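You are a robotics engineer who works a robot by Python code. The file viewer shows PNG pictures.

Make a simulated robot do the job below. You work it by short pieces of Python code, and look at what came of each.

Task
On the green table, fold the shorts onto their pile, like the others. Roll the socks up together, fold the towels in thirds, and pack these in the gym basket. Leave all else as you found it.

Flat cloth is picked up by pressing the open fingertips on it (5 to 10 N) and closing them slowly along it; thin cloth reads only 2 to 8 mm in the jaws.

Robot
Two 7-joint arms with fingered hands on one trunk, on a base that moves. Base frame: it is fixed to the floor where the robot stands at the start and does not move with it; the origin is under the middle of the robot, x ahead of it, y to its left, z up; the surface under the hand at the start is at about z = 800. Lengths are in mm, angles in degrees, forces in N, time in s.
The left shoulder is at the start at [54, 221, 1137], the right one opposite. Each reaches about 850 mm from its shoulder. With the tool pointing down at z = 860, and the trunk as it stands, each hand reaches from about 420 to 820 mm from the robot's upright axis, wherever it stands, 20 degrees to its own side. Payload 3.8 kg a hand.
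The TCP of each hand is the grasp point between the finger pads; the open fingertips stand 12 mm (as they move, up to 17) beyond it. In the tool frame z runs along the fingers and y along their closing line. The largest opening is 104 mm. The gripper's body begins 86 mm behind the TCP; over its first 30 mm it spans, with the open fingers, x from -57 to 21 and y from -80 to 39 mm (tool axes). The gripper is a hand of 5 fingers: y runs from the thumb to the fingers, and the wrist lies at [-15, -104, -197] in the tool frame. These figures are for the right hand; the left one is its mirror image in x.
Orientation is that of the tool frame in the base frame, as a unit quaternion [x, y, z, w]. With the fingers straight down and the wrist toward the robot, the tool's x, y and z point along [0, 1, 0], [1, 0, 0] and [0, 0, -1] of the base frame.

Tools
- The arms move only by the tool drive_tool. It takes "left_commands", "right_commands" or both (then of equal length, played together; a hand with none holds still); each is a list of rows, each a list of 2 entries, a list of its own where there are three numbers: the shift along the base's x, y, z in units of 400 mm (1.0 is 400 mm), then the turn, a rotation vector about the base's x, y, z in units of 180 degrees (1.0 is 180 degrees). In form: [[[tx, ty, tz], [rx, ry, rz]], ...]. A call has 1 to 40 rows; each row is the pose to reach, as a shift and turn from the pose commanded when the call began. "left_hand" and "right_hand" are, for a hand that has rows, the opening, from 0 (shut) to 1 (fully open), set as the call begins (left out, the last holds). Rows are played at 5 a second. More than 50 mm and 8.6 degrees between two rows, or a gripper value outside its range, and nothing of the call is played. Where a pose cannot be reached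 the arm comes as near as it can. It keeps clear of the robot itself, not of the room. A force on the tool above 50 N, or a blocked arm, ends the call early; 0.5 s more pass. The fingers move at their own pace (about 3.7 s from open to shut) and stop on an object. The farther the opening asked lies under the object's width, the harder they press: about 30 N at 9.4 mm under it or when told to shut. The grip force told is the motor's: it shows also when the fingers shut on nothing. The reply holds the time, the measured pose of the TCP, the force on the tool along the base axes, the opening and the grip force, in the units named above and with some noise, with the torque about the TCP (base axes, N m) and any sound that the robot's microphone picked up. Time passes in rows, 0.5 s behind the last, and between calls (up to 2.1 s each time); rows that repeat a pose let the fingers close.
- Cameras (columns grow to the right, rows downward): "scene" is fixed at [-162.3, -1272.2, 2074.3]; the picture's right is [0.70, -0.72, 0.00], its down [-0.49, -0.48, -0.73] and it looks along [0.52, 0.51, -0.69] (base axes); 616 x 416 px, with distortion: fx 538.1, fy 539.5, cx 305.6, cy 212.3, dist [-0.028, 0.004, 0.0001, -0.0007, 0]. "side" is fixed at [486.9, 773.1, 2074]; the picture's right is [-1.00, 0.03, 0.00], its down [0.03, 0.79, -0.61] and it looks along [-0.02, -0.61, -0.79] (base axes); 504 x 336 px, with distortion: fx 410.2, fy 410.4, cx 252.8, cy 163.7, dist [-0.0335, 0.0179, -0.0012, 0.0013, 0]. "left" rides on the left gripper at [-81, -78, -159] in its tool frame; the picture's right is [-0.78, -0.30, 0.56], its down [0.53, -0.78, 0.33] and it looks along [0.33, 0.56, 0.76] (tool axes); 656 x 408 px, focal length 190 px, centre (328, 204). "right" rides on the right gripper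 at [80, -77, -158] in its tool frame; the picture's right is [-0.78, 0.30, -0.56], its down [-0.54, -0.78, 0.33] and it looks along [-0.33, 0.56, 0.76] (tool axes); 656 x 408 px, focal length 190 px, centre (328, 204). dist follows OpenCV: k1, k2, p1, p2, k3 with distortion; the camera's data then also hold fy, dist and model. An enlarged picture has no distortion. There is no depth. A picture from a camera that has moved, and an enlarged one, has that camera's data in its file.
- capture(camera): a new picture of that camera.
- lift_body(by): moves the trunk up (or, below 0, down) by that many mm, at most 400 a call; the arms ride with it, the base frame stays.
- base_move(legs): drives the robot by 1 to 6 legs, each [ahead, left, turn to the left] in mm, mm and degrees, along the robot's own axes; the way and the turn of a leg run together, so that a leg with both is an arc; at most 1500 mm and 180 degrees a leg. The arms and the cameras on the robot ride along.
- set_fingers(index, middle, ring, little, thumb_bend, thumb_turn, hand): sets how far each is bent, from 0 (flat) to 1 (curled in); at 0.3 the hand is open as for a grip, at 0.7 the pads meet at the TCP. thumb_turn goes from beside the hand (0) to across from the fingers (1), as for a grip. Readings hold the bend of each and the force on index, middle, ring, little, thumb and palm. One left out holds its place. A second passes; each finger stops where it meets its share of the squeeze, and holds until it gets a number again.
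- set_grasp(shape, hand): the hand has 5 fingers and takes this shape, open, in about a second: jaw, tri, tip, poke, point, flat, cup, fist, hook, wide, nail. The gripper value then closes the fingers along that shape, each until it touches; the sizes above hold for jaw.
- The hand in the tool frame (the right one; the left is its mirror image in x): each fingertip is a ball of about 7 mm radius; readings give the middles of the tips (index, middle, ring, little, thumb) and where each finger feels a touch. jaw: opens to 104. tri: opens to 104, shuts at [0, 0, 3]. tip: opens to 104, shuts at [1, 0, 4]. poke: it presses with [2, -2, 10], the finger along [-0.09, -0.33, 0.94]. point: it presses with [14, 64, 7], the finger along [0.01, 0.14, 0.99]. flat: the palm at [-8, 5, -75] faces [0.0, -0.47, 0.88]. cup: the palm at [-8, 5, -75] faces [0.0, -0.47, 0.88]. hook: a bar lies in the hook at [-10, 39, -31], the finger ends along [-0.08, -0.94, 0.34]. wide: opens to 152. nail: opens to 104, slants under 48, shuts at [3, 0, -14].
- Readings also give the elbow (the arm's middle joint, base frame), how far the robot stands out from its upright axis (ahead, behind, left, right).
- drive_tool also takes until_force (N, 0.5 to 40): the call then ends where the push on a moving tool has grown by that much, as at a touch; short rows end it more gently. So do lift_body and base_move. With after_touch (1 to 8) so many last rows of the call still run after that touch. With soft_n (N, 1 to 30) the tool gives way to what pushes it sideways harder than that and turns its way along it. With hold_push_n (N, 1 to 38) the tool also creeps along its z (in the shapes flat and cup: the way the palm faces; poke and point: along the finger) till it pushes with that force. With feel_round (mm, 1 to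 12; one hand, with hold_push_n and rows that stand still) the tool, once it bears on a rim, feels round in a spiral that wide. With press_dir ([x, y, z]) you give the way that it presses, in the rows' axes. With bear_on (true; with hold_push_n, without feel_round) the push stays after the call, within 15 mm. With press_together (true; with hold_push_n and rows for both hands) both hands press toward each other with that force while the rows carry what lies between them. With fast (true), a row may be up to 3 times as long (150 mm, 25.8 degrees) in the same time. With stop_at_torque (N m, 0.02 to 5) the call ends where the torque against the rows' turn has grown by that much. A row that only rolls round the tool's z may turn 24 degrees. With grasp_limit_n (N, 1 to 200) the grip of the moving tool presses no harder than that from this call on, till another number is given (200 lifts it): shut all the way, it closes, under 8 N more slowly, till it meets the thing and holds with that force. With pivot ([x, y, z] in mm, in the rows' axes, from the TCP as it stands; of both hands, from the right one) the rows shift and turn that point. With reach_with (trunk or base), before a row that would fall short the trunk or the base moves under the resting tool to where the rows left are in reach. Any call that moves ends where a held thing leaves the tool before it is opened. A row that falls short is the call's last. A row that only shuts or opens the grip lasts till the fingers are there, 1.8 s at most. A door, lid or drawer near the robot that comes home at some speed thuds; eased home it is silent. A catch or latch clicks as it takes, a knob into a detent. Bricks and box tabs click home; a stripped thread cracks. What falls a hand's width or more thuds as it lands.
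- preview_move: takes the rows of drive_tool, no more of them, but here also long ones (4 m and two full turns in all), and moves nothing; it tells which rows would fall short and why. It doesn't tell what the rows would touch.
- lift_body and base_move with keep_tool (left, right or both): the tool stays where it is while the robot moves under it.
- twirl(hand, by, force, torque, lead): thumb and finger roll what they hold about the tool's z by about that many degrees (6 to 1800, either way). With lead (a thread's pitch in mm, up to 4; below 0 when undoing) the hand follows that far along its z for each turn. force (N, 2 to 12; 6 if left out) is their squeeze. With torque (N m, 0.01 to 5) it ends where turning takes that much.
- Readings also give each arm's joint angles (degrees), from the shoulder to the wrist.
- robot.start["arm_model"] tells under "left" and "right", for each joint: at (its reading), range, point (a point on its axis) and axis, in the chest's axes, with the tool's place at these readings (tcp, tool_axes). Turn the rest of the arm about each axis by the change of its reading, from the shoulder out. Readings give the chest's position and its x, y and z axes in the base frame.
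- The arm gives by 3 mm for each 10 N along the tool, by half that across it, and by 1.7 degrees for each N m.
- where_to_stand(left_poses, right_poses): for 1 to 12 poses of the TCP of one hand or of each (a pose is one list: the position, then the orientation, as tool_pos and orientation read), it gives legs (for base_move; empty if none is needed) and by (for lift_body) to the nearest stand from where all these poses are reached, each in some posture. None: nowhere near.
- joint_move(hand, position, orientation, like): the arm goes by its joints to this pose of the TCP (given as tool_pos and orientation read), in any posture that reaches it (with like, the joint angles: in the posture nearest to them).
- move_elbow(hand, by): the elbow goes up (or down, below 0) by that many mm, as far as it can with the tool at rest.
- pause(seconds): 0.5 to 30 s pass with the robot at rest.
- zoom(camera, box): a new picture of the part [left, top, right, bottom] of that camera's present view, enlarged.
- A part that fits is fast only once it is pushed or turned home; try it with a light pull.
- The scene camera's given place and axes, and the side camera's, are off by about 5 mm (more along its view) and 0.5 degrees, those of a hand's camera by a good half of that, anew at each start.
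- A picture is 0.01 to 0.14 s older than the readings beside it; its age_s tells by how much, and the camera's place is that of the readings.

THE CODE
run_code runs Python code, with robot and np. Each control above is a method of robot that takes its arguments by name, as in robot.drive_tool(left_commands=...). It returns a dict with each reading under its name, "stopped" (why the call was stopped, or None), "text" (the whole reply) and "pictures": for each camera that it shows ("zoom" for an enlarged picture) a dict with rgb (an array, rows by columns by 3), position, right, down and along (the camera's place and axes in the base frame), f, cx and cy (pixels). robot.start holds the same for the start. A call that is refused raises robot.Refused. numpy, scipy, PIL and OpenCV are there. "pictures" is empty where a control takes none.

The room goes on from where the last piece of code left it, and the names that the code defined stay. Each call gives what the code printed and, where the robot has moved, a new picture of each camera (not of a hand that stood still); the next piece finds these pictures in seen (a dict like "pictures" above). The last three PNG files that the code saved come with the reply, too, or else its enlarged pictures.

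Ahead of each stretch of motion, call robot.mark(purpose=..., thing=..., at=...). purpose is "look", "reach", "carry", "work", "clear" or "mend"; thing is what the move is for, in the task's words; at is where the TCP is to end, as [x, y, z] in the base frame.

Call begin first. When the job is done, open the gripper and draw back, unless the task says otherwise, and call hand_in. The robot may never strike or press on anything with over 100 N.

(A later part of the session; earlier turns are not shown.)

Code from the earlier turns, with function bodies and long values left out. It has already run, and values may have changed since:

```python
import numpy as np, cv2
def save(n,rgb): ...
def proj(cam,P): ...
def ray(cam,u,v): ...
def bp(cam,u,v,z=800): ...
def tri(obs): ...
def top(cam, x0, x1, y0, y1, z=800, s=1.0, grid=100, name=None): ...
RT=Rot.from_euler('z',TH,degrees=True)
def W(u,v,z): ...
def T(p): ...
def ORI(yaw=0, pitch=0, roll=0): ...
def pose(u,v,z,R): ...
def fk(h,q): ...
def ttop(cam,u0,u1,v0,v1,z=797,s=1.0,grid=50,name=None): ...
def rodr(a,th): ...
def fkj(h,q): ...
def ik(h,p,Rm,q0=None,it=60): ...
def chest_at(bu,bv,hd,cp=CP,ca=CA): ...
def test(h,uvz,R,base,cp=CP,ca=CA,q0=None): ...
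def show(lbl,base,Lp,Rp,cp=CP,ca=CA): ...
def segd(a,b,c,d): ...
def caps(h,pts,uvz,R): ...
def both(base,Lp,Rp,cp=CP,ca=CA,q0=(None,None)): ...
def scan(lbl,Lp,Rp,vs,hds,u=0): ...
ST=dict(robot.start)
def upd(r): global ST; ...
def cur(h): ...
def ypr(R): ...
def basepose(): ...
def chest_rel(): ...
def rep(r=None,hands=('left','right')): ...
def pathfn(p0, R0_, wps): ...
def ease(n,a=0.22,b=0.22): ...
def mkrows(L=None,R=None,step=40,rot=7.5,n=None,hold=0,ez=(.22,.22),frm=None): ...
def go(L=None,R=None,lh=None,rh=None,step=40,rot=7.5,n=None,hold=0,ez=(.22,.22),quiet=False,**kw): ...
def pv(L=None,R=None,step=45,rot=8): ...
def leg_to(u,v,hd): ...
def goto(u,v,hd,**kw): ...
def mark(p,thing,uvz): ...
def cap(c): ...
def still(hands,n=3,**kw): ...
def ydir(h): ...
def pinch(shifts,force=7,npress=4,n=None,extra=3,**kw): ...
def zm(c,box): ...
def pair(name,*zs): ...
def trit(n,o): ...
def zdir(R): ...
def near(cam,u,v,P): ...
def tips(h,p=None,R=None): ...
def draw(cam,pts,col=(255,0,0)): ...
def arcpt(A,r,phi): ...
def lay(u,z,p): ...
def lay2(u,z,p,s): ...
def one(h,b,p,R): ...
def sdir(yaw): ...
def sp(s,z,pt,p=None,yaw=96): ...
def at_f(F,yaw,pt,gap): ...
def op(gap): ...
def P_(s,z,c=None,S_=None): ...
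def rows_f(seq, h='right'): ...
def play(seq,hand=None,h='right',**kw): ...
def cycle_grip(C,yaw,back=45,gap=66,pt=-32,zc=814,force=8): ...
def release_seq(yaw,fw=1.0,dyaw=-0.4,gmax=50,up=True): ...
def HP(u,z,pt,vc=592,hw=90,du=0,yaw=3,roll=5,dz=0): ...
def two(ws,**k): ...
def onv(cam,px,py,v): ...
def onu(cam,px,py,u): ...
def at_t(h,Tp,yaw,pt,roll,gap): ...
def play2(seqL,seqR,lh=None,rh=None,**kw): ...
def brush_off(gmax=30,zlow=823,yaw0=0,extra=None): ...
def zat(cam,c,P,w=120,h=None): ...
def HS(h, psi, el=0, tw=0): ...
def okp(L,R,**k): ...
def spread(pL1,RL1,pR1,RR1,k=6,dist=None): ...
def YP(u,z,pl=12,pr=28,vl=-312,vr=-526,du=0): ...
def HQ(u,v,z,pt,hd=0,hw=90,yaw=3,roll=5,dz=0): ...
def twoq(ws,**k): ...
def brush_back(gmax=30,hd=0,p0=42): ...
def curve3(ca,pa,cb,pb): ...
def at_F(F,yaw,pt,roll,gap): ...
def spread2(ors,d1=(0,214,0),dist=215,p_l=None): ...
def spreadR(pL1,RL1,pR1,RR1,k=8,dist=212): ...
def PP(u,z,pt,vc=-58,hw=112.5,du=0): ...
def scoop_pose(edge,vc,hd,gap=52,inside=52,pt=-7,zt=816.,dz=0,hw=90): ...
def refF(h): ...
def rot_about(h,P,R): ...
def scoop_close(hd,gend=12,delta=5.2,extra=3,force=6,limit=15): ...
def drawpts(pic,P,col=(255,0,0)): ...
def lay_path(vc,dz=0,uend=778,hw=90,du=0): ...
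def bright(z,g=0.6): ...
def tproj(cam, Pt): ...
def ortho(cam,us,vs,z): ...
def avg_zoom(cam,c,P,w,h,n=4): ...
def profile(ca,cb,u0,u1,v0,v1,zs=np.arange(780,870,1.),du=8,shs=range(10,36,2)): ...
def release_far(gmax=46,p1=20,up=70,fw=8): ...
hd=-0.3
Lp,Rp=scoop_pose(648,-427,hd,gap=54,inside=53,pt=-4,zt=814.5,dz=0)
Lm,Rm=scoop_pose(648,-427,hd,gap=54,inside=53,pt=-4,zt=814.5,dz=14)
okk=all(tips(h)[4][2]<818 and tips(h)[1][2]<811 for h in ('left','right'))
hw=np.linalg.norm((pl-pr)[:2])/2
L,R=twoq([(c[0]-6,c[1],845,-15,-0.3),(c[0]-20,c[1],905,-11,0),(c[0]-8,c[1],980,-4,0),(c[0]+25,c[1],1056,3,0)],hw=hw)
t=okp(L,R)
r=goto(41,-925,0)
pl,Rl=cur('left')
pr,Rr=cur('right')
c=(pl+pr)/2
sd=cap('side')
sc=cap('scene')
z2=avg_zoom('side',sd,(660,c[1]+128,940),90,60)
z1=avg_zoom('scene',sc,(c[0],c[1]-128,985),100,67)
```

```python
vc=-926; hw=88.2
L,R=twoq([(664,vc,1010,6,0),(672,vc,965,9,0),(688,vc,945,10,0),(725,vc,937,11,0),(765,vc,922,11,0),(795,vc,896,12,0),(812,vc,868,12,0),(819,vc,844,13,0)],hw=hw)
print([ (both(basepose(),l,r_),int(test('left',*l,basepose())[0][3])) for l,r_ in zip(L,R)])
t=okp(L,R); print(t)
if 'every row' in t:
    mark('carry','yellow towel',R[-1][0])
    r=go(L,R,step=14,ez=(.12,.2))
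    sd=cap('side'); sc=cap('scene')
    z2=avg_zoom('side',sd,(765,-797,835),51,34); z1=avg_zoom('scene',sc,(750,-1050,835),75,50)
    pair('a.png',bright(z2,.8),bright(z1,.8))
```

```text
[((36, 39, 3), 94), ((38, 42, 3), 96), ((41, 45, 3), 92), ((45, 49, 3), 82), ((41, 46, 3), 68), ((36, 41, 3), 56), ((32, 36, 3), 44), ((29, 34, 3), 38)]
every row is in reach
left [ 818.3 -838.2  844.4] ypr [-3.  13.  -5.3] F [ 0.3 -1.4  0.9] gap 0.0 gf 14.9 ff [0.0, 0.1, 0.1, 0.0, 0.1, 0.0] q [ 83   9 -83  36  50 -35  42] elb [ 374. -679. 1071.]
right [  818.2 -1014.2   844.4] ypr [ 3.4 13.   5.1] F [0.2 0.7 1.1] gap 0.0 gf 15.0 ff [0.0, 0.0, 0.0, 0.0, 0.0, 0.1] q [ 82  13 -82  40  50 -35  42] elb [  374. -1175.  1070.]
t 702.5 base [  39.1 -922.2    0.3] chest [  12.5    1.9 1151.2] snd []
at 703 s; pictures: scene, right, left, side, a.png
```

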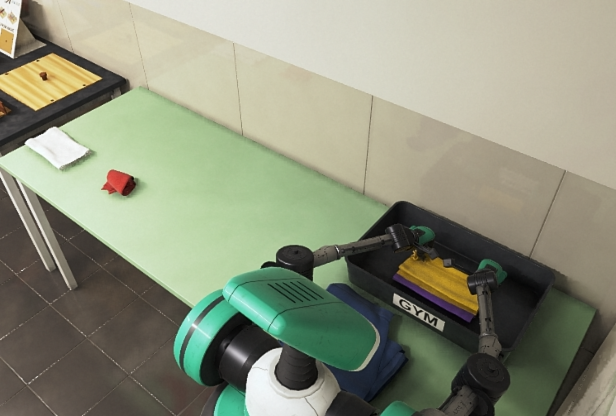

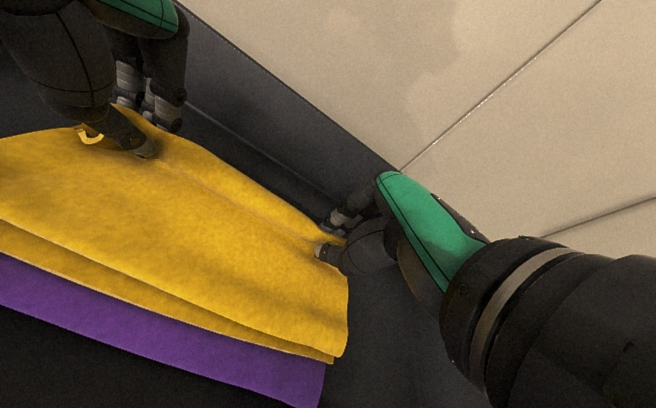

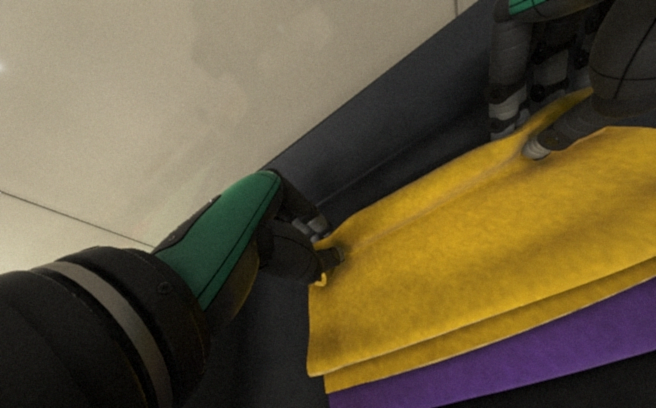

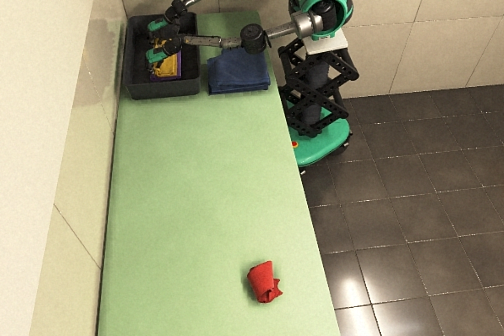

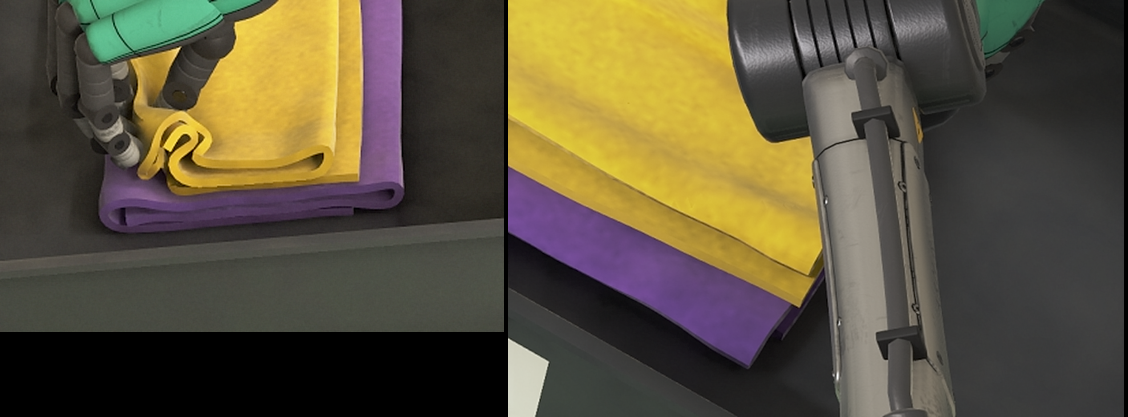

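```python
sq=release_far(gmax=50,p1=22,up=70,fw=8)
print([int(test('left',*l,basepose())[0][3]) for l in sq['left']])
t=robot.preview_move(left_commands=rows_f(sq['left'],'left'),right_commands=rows_f(sq['right'],'right'))['text']; print(t[:22])
if 'every row' in t:
    mark('clear','yellow towel',sq['right'][-1][0])
    r=play2(sq['left'],sq['right'],lh=op(50),rh=op(50))
    sd=cap('side'); sc=cap('scene'); cl=cap('left'); cr=cap('right')
    z2=avg_zoom('side',sd,(780,-797,835),51,34); z1=avg_zoom('scene',sc,(770,-1050,835),75,50)
    pair('a.png',bright(z2,.8),bright(z1,.8))
    a=ttop(cl,650,900,-1090,-760,z=835,s=1.8); b=ttop(cr,650,900,-1090,-760,z=835,s=1.8)
    pair('c.png',bright(a,.8),bright(b,.8))
```

```text
[38, 39, 39, 39, 38, 39, 38, 39, 40, 43, 47, 50]
every row is in reach

left [ 827.6 -839.1  922.2] ypr [-3.2 19.3 -4.8] F [-0.  -1.3 -0.5] gap 50.4 gf 0.1 ff [0.1, 0.1, 0.0, 0.0, 0.0, 0.0] q [ 89  16 -85  49  44 -39  52] elb [ 376. -648. 1100.]
right [  827.4 -1014.1   921.6] ypr [ 2.7 19.3  5. ] F [-0.3 -0.3 -0.3] gap 50.4 gf 0.1 ff [0.0, 0.0, 0.0, 0.0, 0.0, 0.0] q [ 88  18 -83  51  43 -39  52] elb [  375. -1203.  1097.]
t 706.1 base [  39.1 -922.2    0.3] chest [  12.7    1.7 1151.4] snd []
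at 706 s; pictures: scene, right, left, side, a.png, c.png
```

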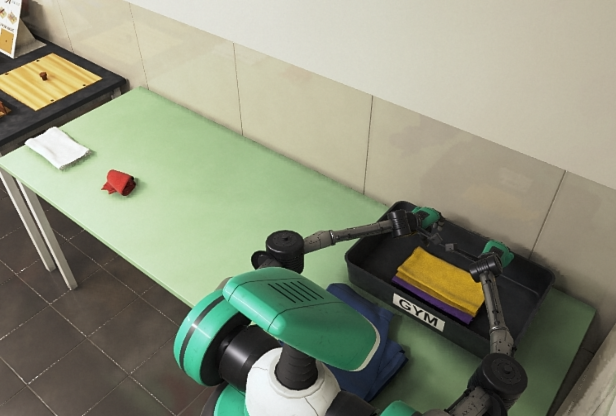

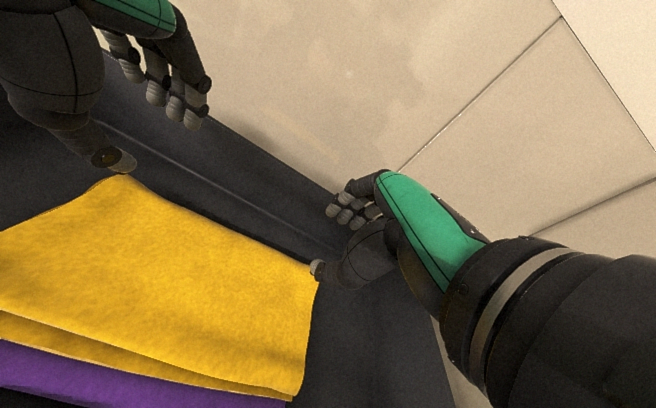

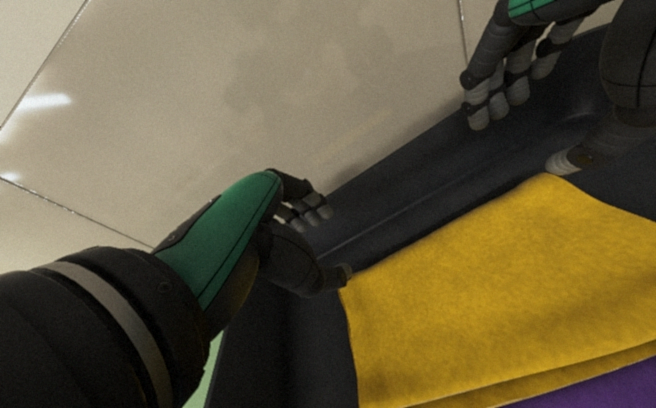

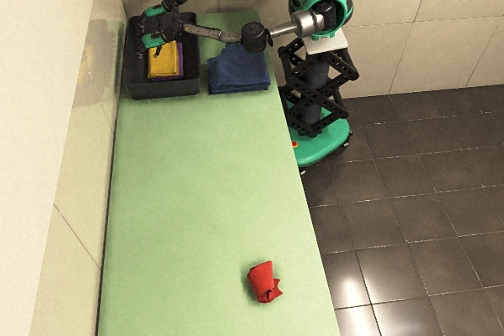

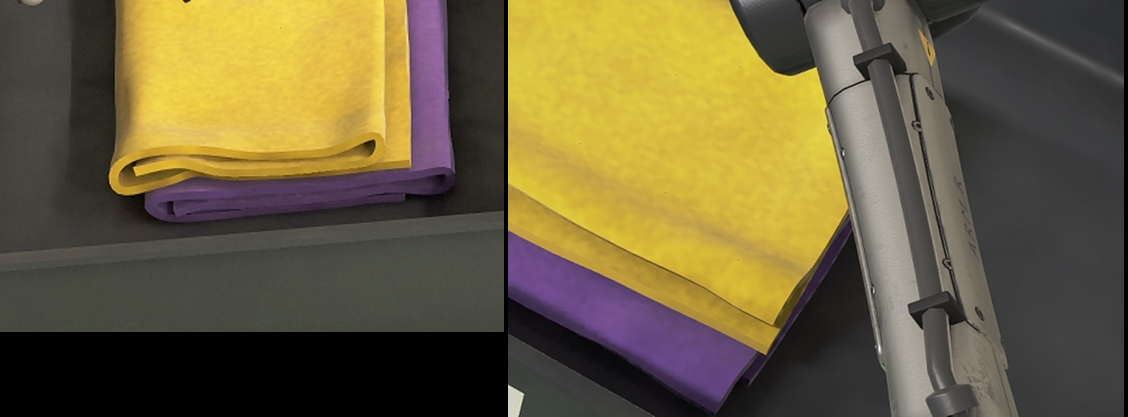

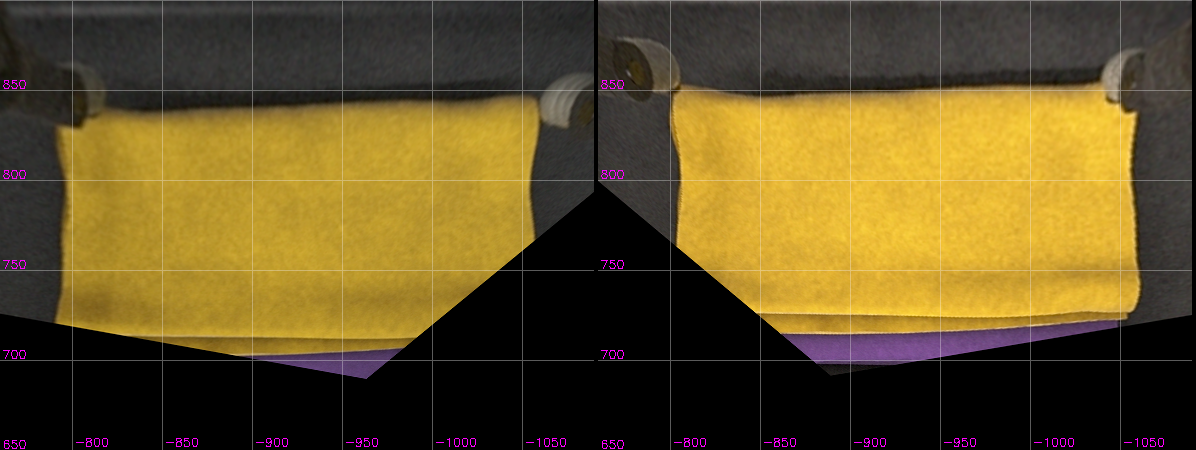

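```python
z1=avg_zoom('scene',sc,(446,476,808),52,35); z2=avg_zoom('scene',sc,(446,600,808),100,67)
pair('a.png',bright(z1,1.6),bright(z2,1.6))
z3=avg_zoom('side',sd,(467,225,820),75,50); z4=avg_zoom('scene',sc,(467,225,820),60,40)
pair('b.png',bright(z3,.9),bright(z4,.9))
```

```text
at 706 s; pictures: a.png, b.png
```

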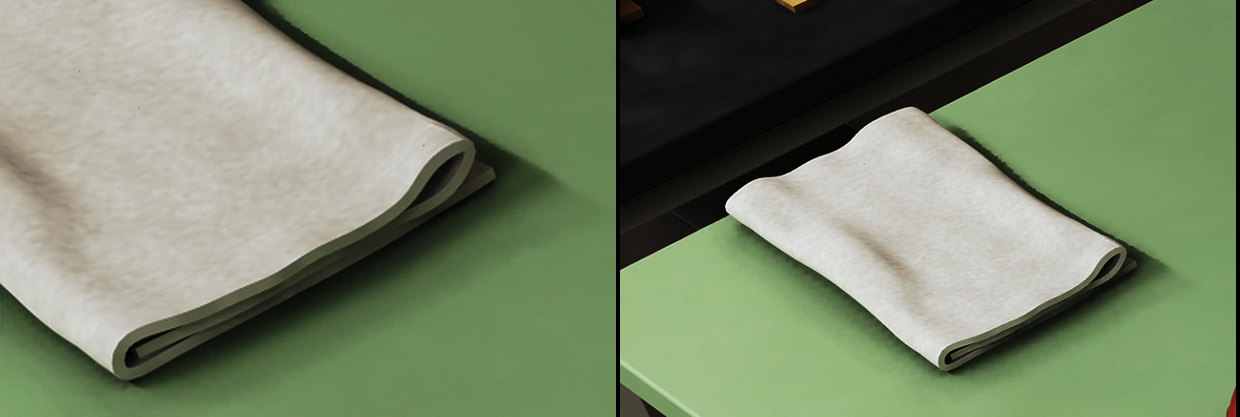

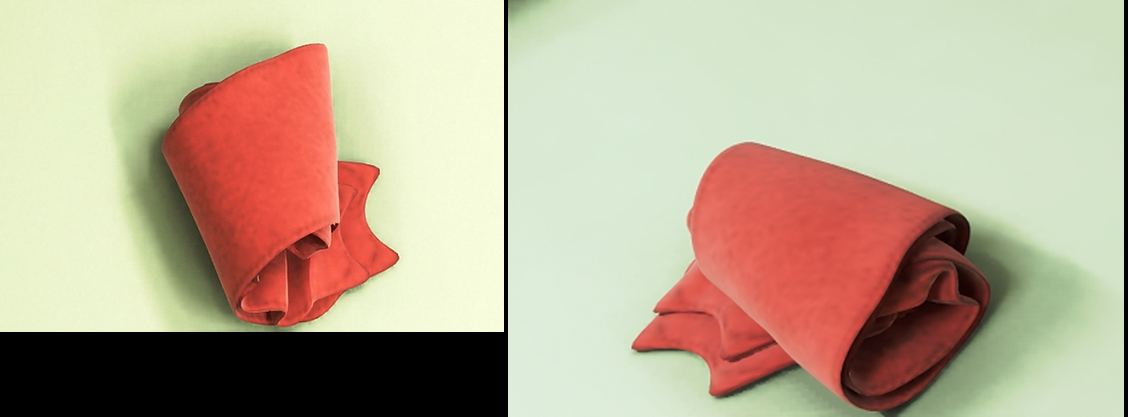

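```python
for (u,z_,pt) in [(850,1060,25),(852,975,28),(858,970,30),(840,960,25),(800,950,18),(731,860,2)]:
    Lp,Rp=HQ(u,-926,z_,pt); b=(39,-922,0); print((u,z_,pt),both(b,Lp,Rp),int(test('left',*Lp,b)[0][3]))
for (u,z_,pt) in [(395,815,4),(420,815,16),(440,950,10),(470,1050,15)]:
    Lp,Rp=HQ(u,606,z_,pt); b=(-150,560,0); print((u,z_,pt),both(b,Lp,Rp),int(test('left',*Lp,b)[0][3]))
a=ttop(z2,330,560,440,780,z=812,s=1.8); save('a.png',bright(a,1.5))
```

```text
(850, 1060, 25) (33, 36, 4) 47
(852, 975, 28) (34, 37, 4) 50
(858, 970, 30) (33, 37, 3) 49
(840, 960, 25) (35, 39, 4) 53
(800, 950, 18) (39, 43, 6) 63
(731, 860, 2) (42, 47, 6) 69
(395, 815, 4) (33, 38, 7) 110
(420, 815, 16) (33, 38, 6) 111
(440, 950, 10) (34, 38, 6) 110
(470, 1050, 15) (37, 37, 6) 104
code223:4: RuntimeWarning: invalid value encountered in power
  im=np.asarray(z['rgb'] if isinstance(z,dict) else z).astype(float)/255; return (im**g*255).astype(np.uint8)
code223:4: RuntimeWarning: invalid value encountered in cast
  im=np.asarray(z['rgb'] if isinstance(z,dict) else z).astype(float)/255; return (im**g*255).astype(np.uint8)
at 706 s; pictures: a.png
```

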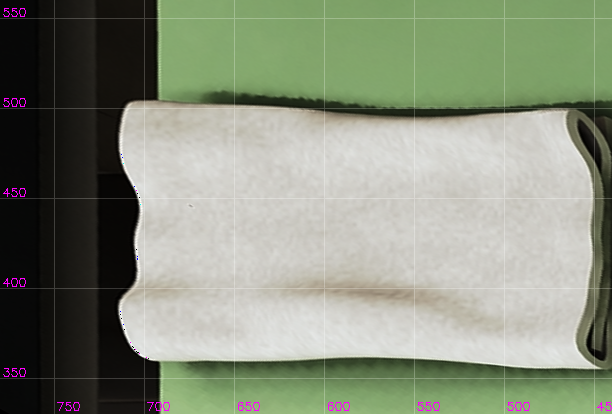

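```python
def scoop_pose_n(edge,vc,hd,gap=54,inside=52,pt=8,zf=815.,dz=0,hw=90):
    # fingers on top, 'inside' beyond the near crease; thumb outside
    n=np.array([-np.sin(np.radians(hd)),np.cos(np.radians(hd)),0]); S=sdir(hd)
    C=np.array([edge,vc,zf+dz])-S*inside
    return at_F(C+hw*n,hd-3,pt,-5,gap),at_F(C-hw*n,hd+3,pt,5,gap)
L,R=twoq([(780,vc,955,15,0),(700,vc+10,962,10,0),(595,vc+30,950,8,0)],hw=90)
t=okp(L,R); print(t)
if 'every row' in t:
    mark('reach','white towel',(395,516,850))
    r=go(L,R,lh=op(55),rh=op(55),step=40,quiet=True)
    r=goto(-150,560,0)
    Lp,Rp=scoop_pose_n(375,604,0,dz=42)
    t=okp([Lp],[Rp]); print(t)
    if 'every row' in t:
        r=go([Lp],[Rp],step=28)
        print(tips('left').round(1),tips('right').round(1))
        cl=cap('left'); cr=cap('right'); sc=cap('scene')
        a=ttop(cl,320,550,440,775,z=808,s=1.9); b=ttop(cr,320,550,440,775,z=808,s=1.9)
        pair('a.png',a,b)
        z2=zat('scene',sc,(420,600,820),110,74); save('b.png',z2['rgb'])
```

```text
every row is in reach
left [409.5 678.3 950.8] ypr [-2.7  7.8 -5.2] F [-0.3 -0.8 -0.1] gap 53.2 gf 0.0 ff [0.0, 0.0, 0.1, 0.1, 0.0, 0.0] q [ 89  51 -82 115  46 -69  70] elb [ 108.  996. 1117.]
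right [410.1 498.6 950.4] ypr [2.9 8.2 4.8] F [-0.1 -0.3 -0.3] gap 52.8 gf 0.0 ff [0.1, 0.1, 0.0, 0.0, 0.0, 0.1] q [ 89  43 -83 113  43 -73  74] elb [ 137.  166. 1114.]
t 717.0 base [-143.1  565.8    0.3] chest [   9.    -1.3 1152.3] snd []
every row is in reach
left [393.6 696.2 856.7] ypr [-2.8  8.2 -5.1] F [ 0.  -0.6 -0.1] gap 53.2 gf 0.0 ff [0.0, 0.0, 0.1, 0.0, 0.1, 0.0] q [ 78  54 -86 116  32 -60  75] elb [  86. 1007. 1081.]
right [392.3 513.  855.7] ypr [3.1 7.8 5. ] F [-0.2 -0.3  0. ] gap 52.8 gf 0.0 ff [0.1, 0.1, 0.0, 0.1, 0.0, 0.1] q [ 80  41 -89 112  30 -68  82] elb [ 134.  175. 1073.]
t 718.3 base [-143.   565.7    0.3] chest [   9.5   -0.6 1152.4] snd []
[[427.2 689.1 857.4]
 [428.1 705.6 856.8]
 [427.6 723.6 859. ]
 [430.8 738.9 869.4]
 [359.7 697.1 849.2]] [[426.5 520.9 857.4]
 [426.8 503.6 854.9]
 [428.4 486.7 857.4]
 [429.1 472.  867.5]
 [358.8 512.4 848.1]]
at 718 s; pictures: scene, right, left, side, a.png, b.png
```

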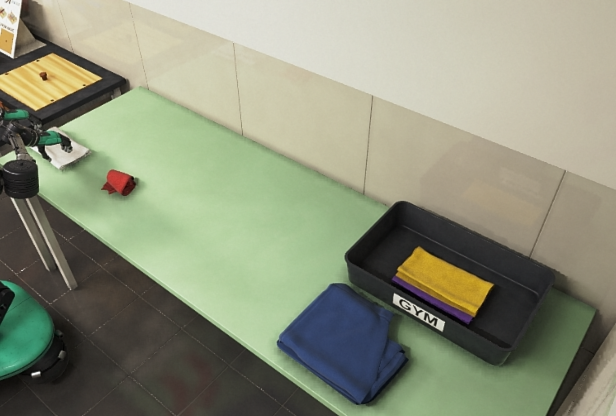

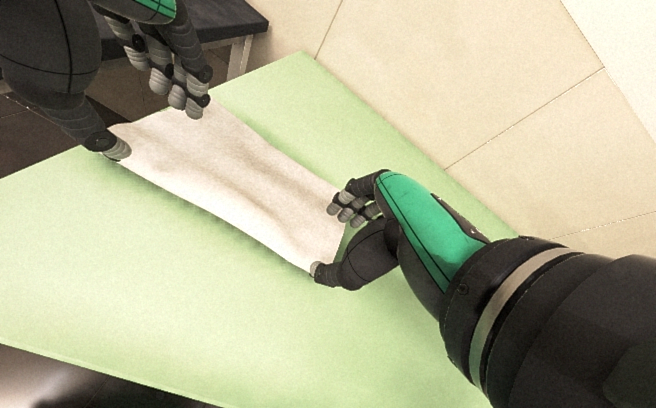

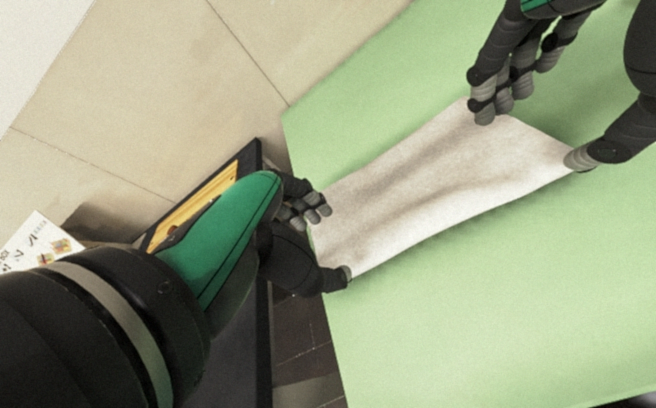

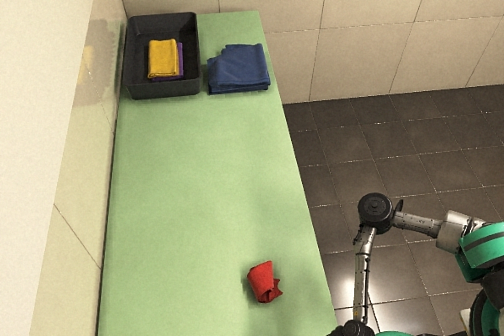

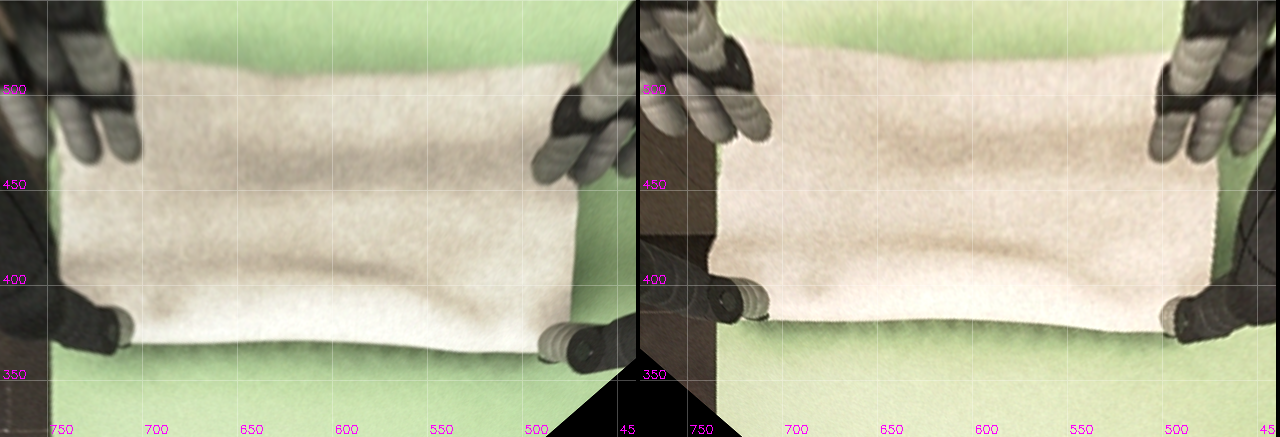

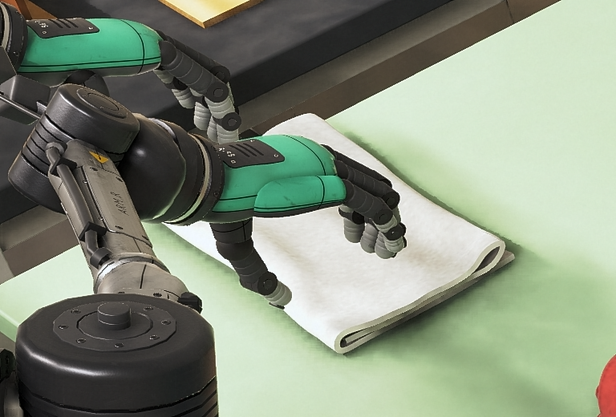

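```python
hd=-1.5
Lp,Rp=scoop_pose_n(372.5,605,hd,gap=53,inside=53,pt=8,zf=814.5,dz=0)
Lm,Rm=scoop_pose_n(372.5,605,hd,gap=53,inside=53,pt=8,zf=814.5,dz=16)
mark('reach','white towel',Rp[0])
r=go([Lm,Lp],[Rm,Rp],step=10,n=6,ez=(0.1,0.45),quiet=True)
mark('work','white towel',Rp[0]+[20,0,0])
r=still(['left','right'],3,hold_push_n=6); rep(r)
print(tips('left').round(1),tips('right').round(1))
def scoop_close_n(hd,gend=9,delta=9.0,extra=2,force=6,limit=15):
    sq={}
    for h,sg in (('left',-1),('right',1)):
        p,R=cur(h); g0=ST[h+'_finger_gap']; F0=p+(RT.inv()*R).apply([0,g0/2+7,4]); n=int(np.ceil((g0-gend)/5.6)); s=[]
        for i in range(n+extra):
            g=max(gend,g0-5.6*(i+1)); pt=min(20,np.degrees(np.arcsin(delta/(g+14))))
            s.append(at_F(F0,hd+3*sg,pt,5*sg,g))
        sq[h]=s
    m=max(len(s) for s in sq.values())
    for h in sq: sq[h]+= [sq[h][-1]]*(m-len(sq[h]))
    return play2(sq['left'],sq['right'],lh=0.,rh=0.,hold_push_n=force,grasp_limit_n=limit)
okk=all(tips(h)[4][2]<810 and tips(h)[1][2]<817 for h in ('left','right'))
print(okk)
if okk:
    r=scoop_close_n(hd)
    print(tips('left').round(1),tips('right').round(1))
sc=cap('scene'); cl=cap('left'); cr=cap('right')
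z1=avg_zoom('scene',sc,(430,476,815),52,35); save('a.png',bright(z1,1.4))
pair('b.png',zat('left',cl,(410,605,815),260,170),zat('right',cr,(410,605,815),260,170))
```

```text
left [393.2 695.6 814.4] ypr [-4.4  7.9 -4.6] F [ 0.2 -0.7  6. ] gap 54.4 gf 0.1 ff [0.1, 0.0, 0.1, 0.1, 4.1, 0.1] q [ 75  53 -90 112  27 -56  76] elb [  88. 1002. 1068.]
right [390.1 512.6 815.2] ypr [1.7 8.2 4.9] F [-0.4 -1.6  6.6] gap 54.0 gf 0.1 ff [0.0, 0.0, 0.1, 0.1, 4.3, 0.0] q [ 75  40 -91 109  24 -66  85] elb [ 132.  182. 1052.]
t 721.1 base [-143.   565.7    0.3] chest [   8.1   -0.8 1152.1] snd []
[[426.6 687.6 814.9]
 [429.7 703.5 814.3]
 [430.1 720.  816.7]
 [431.7 737.1 827.3]
 [359.3 697.5 807.1]] [[423.5 521.2 816.9]
 [424.6 502.9 815.5]
 [425.5 485.4 817.2]
 [425.7 470.7 827.3]
 [356.6 512.9 807.3]]
True
left [415.2 693.5 816.8] ypr [-5.1 20.2 -5.2] F [-0.3 -2.5  6.2] gap 3.2 gf 15.3 ff [0.1, 0.0, 0.0, 0.0, 0.0, 0.1] q [ 68  53 -88 112   7 -52  87] elb [  78. 1002. 1049.]
right [411.9 514.  818.6] ypr [ 1.5 20.   5.1] F [0.2 0.9 7.6] gap 2.0 gf 14.7 ff [0.0, 0.0, 0.0, 0.0, 0.0, 0.1] q [ 72  39 -92 109   6 -66  92] elb [ 126.  184. 1037.]
t 723.8 base [-143.   565.7    0.3] chest [   8.    -0.8 1152. ] snd []
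[[419.3 686.9 814.4]
 [422.6 703.5 813.9]
 [420.  720.5 813.9]
 [416.6 735.6 825.4]
 [400.1 693.  808. ]] [[417.5 519.4 815.9]
 [420.7 503.3 815.2]
 [413.8 485.8 815. ]
 [411.1 471.2 826.8]
 [396.1 514.3 809.8]]
at 724 s; pictures: scene, right, left, side, a.png, b.png
```

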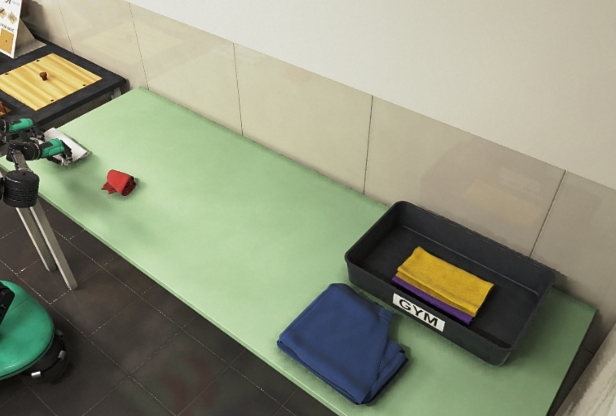

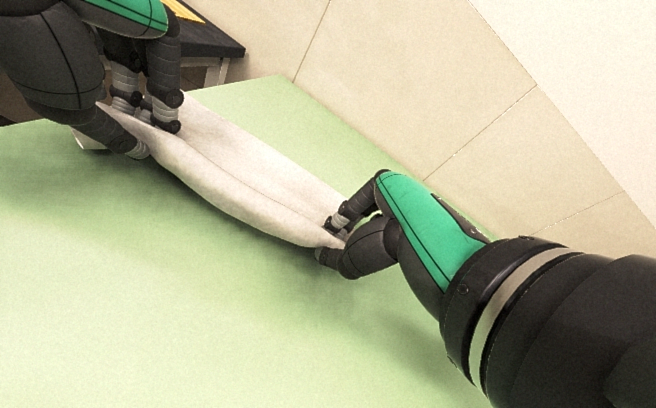

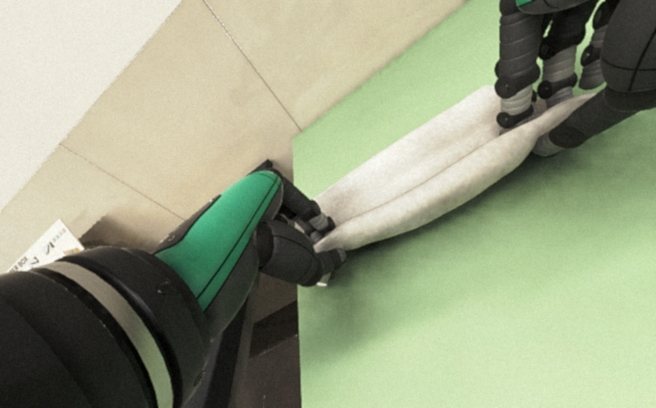

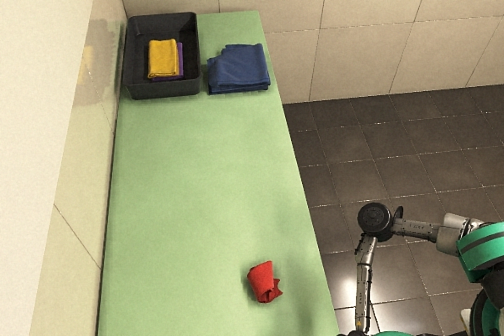

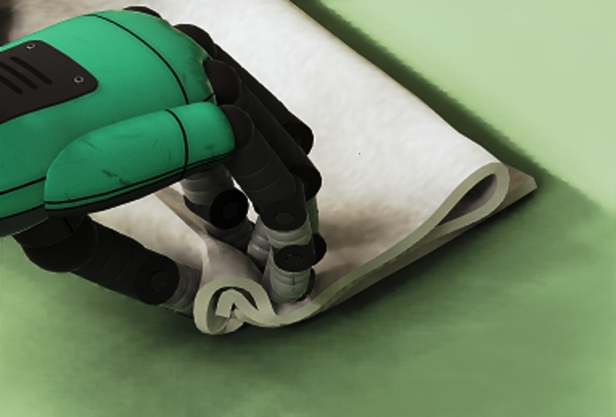

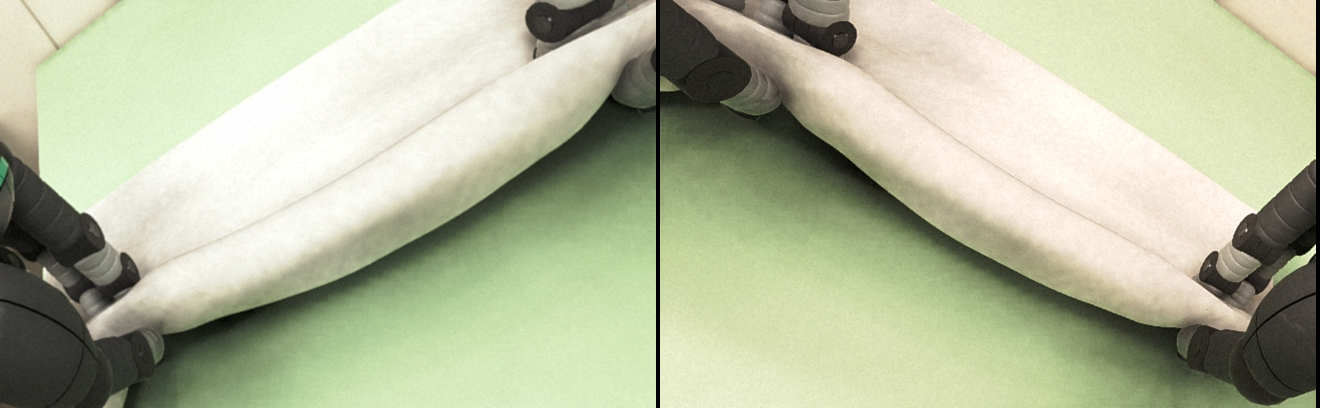

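```python
pl,Rl=cur('left'); pr,Rr=cur('right'); c=(pl+pr)/2; hw=np.linalg.norm((pl-pr)[:2])/2-0.8; print(c,hw)
L,R=twoq([(c[0]+7,c[1],850,19,-1.2),(c[0]+32,c[1]-4,910,17,-.6),(c[0]+62,c[1]-18,985,16,0),(c[0]+100,570,1060,16,0)],hw=hw)
t=okp(L,R); print(t)
if 'every row' in t:
    mark('carry','white towel',R[-1][0])
    r=go(L,R,step=21,ez=(.3,.3))
    print(tips('left').round(1),tips('right').round(1))
    sd=cap('side'); sc=cap('scene')
    z1=avg_zoom('scene',sc,(515,460,990),90,60); save('a.png',bright(z1,1.4))
```

```text
[413.6 603.8 817.7] 88.95795229393323
every row is in reach
left [ 513.8  659.8 1055.9] ypr [-2.7 16.  -5. ] F [-0.4 -1.3 -0.3] gap 0.0 gf 15.4 ff [0.0, 0.1, 0.0, 0.1, 0.1, 0.0] q [ 96  37 -76  93  48 -67  59] elb [ 153.  942. 1144.]
right [ 513.8  480.  1055.8] ypr [ 2.9 16.2  5.1] F [-0.2 -0.1 -0.4] gap 0.0 gf 14.3 ff [0.0, 0.0, 0.1, 0.0, 0.1, 0.1] q [ 96  37 -76  93  48 -68  60] elb [ 158.  193. 1145.]
t 727.8 base [-143.   565.7    0.3] chest [   8.7   -0.8 1153.1] snd []
[[ 516.1  652.  1053.3]
 [ 516.3  669.4 1051.2]
 [ 515.3  686.8 1053.8]
 [ 514.3  701.8 1064.8]
 [ 497.4  658.3 1046.9]] [[ 518.5  483.2 1052.5]
 [ 520.4  469.9 1051.6]
 [ 515.8  452.1 1052.4]
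 [ 514.9  437.2 1064.1]
 [ 497.5  478.3 1047.6]]
at 728 s; pictures: scene, right, left, side, a.png
```

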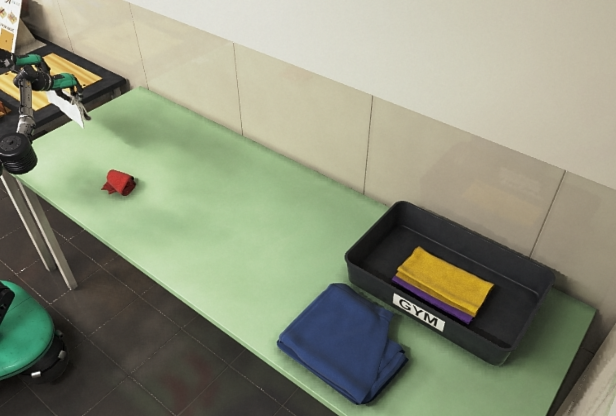

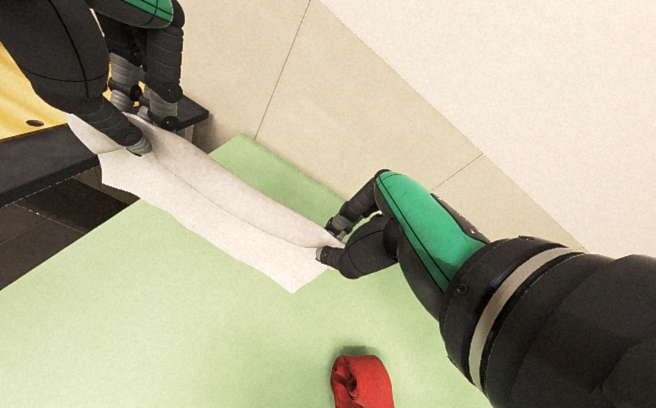

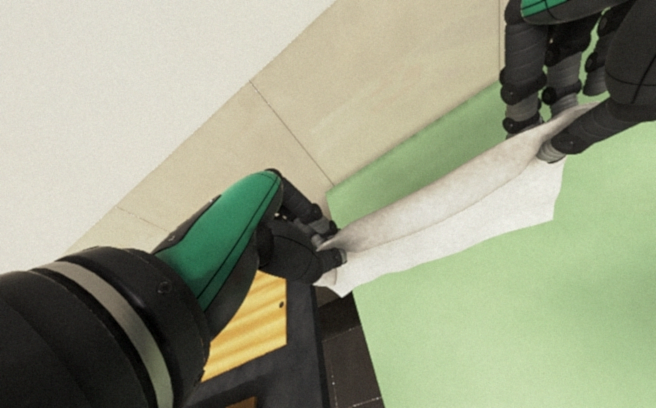

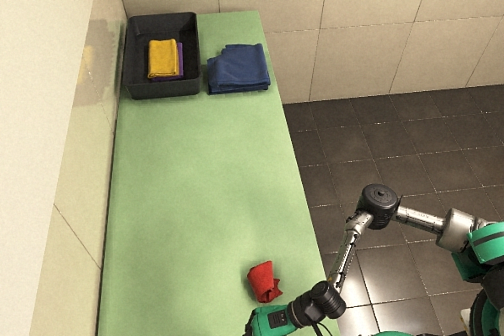

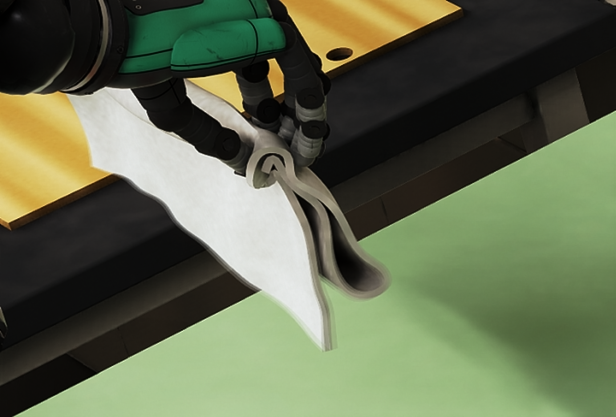

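```python
print(leg_to(33,-920,0))
mark('carry','white towel',(690,-1006,1056))
r=goto(33,-920,0)
pl,Rl=cur('left'); pr,Rr=cur('right'); c=(pl+pr)/2; print(c)
print(tips('left').round(1),tips('right').round(1))
sd=cap('side'); sc=cap('scene')
z2=zat('side',sd,(750,c[1]+128,940),105,70); z1=zat('scene',sc,(c[0]+30,c[1]-128,985),100,67)
pair('a.png',z2,z1)
```

```text
[172.11070862512122, -1486.1253722653494, -0.2999999999999998]
left [ 687.4 -787.2 1056.2] ypr [-3.2 15.9 -5.1] F [-0.1 -1.5 -0.3] gap 0.0 gf 15.0 ff [0.0, 0.1, 0.0, 0.0, 0.0, 0.1] q [ 96  37 -76  93  48 -67  59] elb [ 329. -503. 1144.]
right [ 685.7 -966.4 1055.9] ypr [ 2.5 16.2  4.9] F [-0.4  0.2 -0.7] gap 0.0 gf 15.0 ff [0.1, 0.2, 0.0, 0.0, 0.0, 0.0] q [ 96  37 -76  93  48 -68  60] elb [  327. -1252.  1145.]
t 735.7 base [  26.6 -877.1   -0.3] chest [  12.2    0.3 1153.2] snd []
[ 686.5 -876.8 1056.1]
[[ 689.6 -795.  1053.6]
 [ 690.  -777.6 1051.4]
 [ 689.1 -760.2 1054. ]
 [ 688.3 -745.1 1065. ]
 [ 671.  -788.5 1047.2]] [[  690.3  -963.2  1052.6]
 [  691.4  -978.   1051.1]
 [  687.4  -994.3  1052.6]
 [  686.4 -1009.2  1064.4]
 [  669.6  -967.3  1047. ]]
at 736 s; pictures: scene, right, left, side, a.png
```

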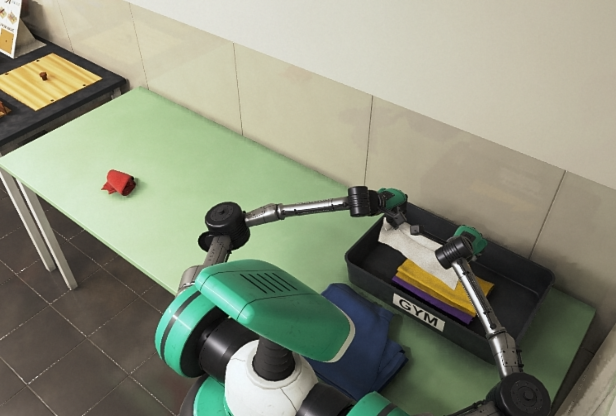

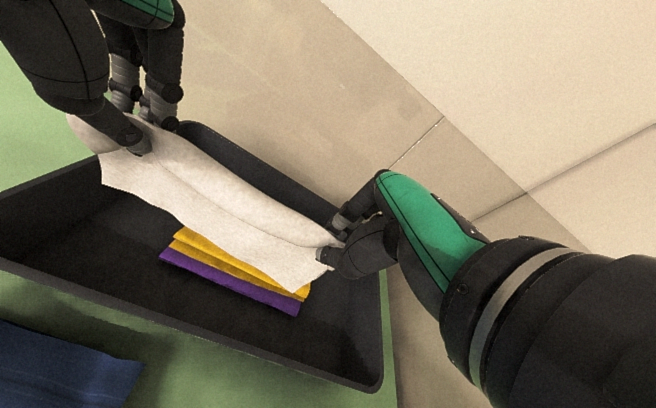

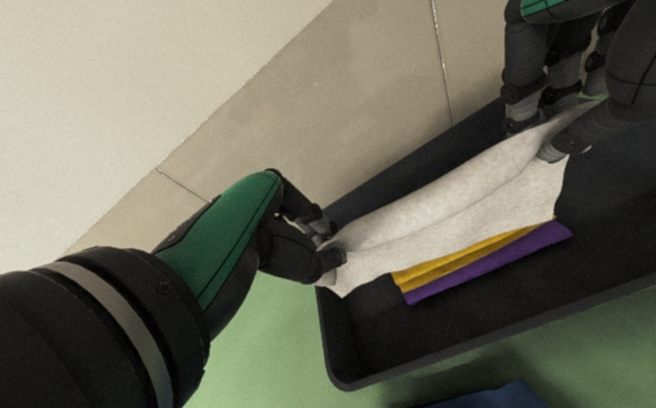

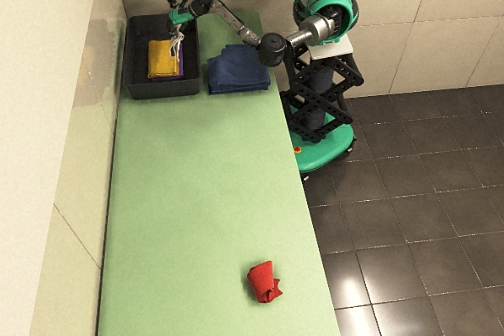

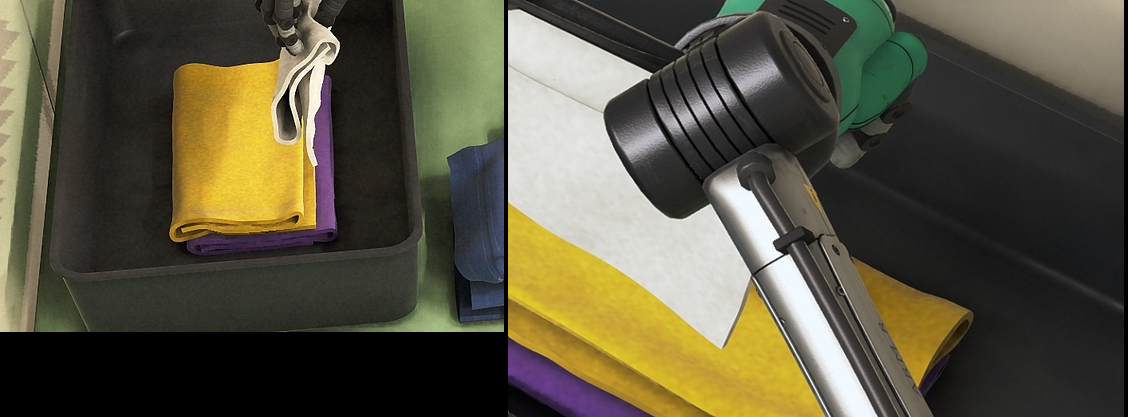

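```python
for nm,px in (('loop tip',(288,146)),('free tip',(316,166)),('top',(325,38))):
    print(nm,onv(z2,px[0],px[1],-752))
for nm,px in (('yellow far',(170,233)),('yellow top mid',(240,219)),('yellow near',(304,216)),('purple near',(337,233))):
    print(nm,onv(z2,px[0],px[1],-802))
for b in (basepose(),(40,-922,0)):
  for (u,z_,pt) in [(850,1040,26),(856,975,30),(845,960,27),(800,950,18),(731,860,2)]:
    Lp,Rp=HQ(u,-927,z_,pt); print(np.round(b),(u,z_,pt),both(b,Lp,Rp),int(test('left',*Lp,b)[0][3]))
```

```text
loop tip [ 715.1 -752.   961.2]
free tip [ 693.1 -752.   936.3]
top [ 666.  -752.  1071.7]
yellow far [ 849.3 -802.   832. ]
yellow top mid [ 779.5 -802.   842. ]
yellow near [ 717.7 -802.   839.2]
purple near [ 688.7 -802.   814.7]
[  27. -877.   -0.] (850, 1040, 26) (25, 38, 4) 35
[  27. -877.   -0.] (856, 975, 30) (26, 39, 3) 37
[  27. -877.   -0.] (845, 960, 27) (27, 40, 4) 40
[  27. -877.   -0.] (800, 950, 18) (32, 45, 6) 54
[  27. -877.   -0.] (731, 860, 2) (35, 49, 6) 60
[  40 -922    0] (850, 1040, 26) (34, 37, 4) 50
[  40 -922    0] (856, 975, 30) (34, 38, 3) 51
[  40 -922    0] (845, 960, 27) (35, 39, 4) 53
[  40 -922    0] (800, 950, 18) (39, 43, 6) 63
[  40 -922    0] (731, 860, 2) (42, 47, 6) 69
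at 736 s; pictures: none, as the robot has not moved
```

```python
vc=-927; hw=89.3
L,R=twoq([(760,-903,1046,21,0),(825,-922,1020,27,0),(849,vc,985,29,0),(848,vc,960,29,0),(828,vc,950,25,0),(795,vc,940,19,0),(765,vc,922,14,0),(745,vc,897,11,0),(735,vc,876,9,0),(732,vc,862,8,0)],hw=hw)
print([ (both(basepose(),l,r_),int(test('left',*l,basepose())[0][3])) for l,r_ in zip(L,R)])
t=okp(L,R); print(t)
if 'every row' in t:
    mark('carry','white towel',R[-1][0])
    r=go(L[:4],R[:4],step=15,ez=(.25,.4),quiet=True)
    sd=cap('side'); z2=zat('side',sd,(820,-797,880),66,44)
    pair('a.png',z2); rep(r)
```

```text
[((42, 50, 4), 74), ((32, 44, 3), 53), ((27, 40, 2), 41), ((27, 40, 2), 40), ((30, 43, 3), 47), ((33, 47, 4), 57), ((36, 50, 5), 63), ((37, 52, 5), 67), ((37, 52, 5), 68), ((37, 52, 5), 67)]
every row is in reach
left [ 848.5 -837.6  959.9] ypr [-2.9 29.2 -4.9] F [-0.1 -1.8 -0.2] gap 0.0 gf 15.1 ff [0.1, 0.0, 0.0, 0.1, 0.1, 0.0] q [ 89   6 -82  38  30 -33  61] elb [ 369. -655. 1103.]
right [  848.4 -1017.1   959.3] ypr [ 3.2 28.9  4.9] F [-0.4 -0.2 -0.3] gap 0.0 gf 15.0 ff [0.0, 0.1, 0.0, 0.1, 0.0, 0.0] q [ 86  20 -77  48  36 -30  50] elb [  356. -1173.  1095.]
t 741.8 base [  26.6 -877.    -0.3] chest [  12.5   -0.3 1153.1] snd []
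at 742 s; pictures: scene, right, left, side, a.png
```

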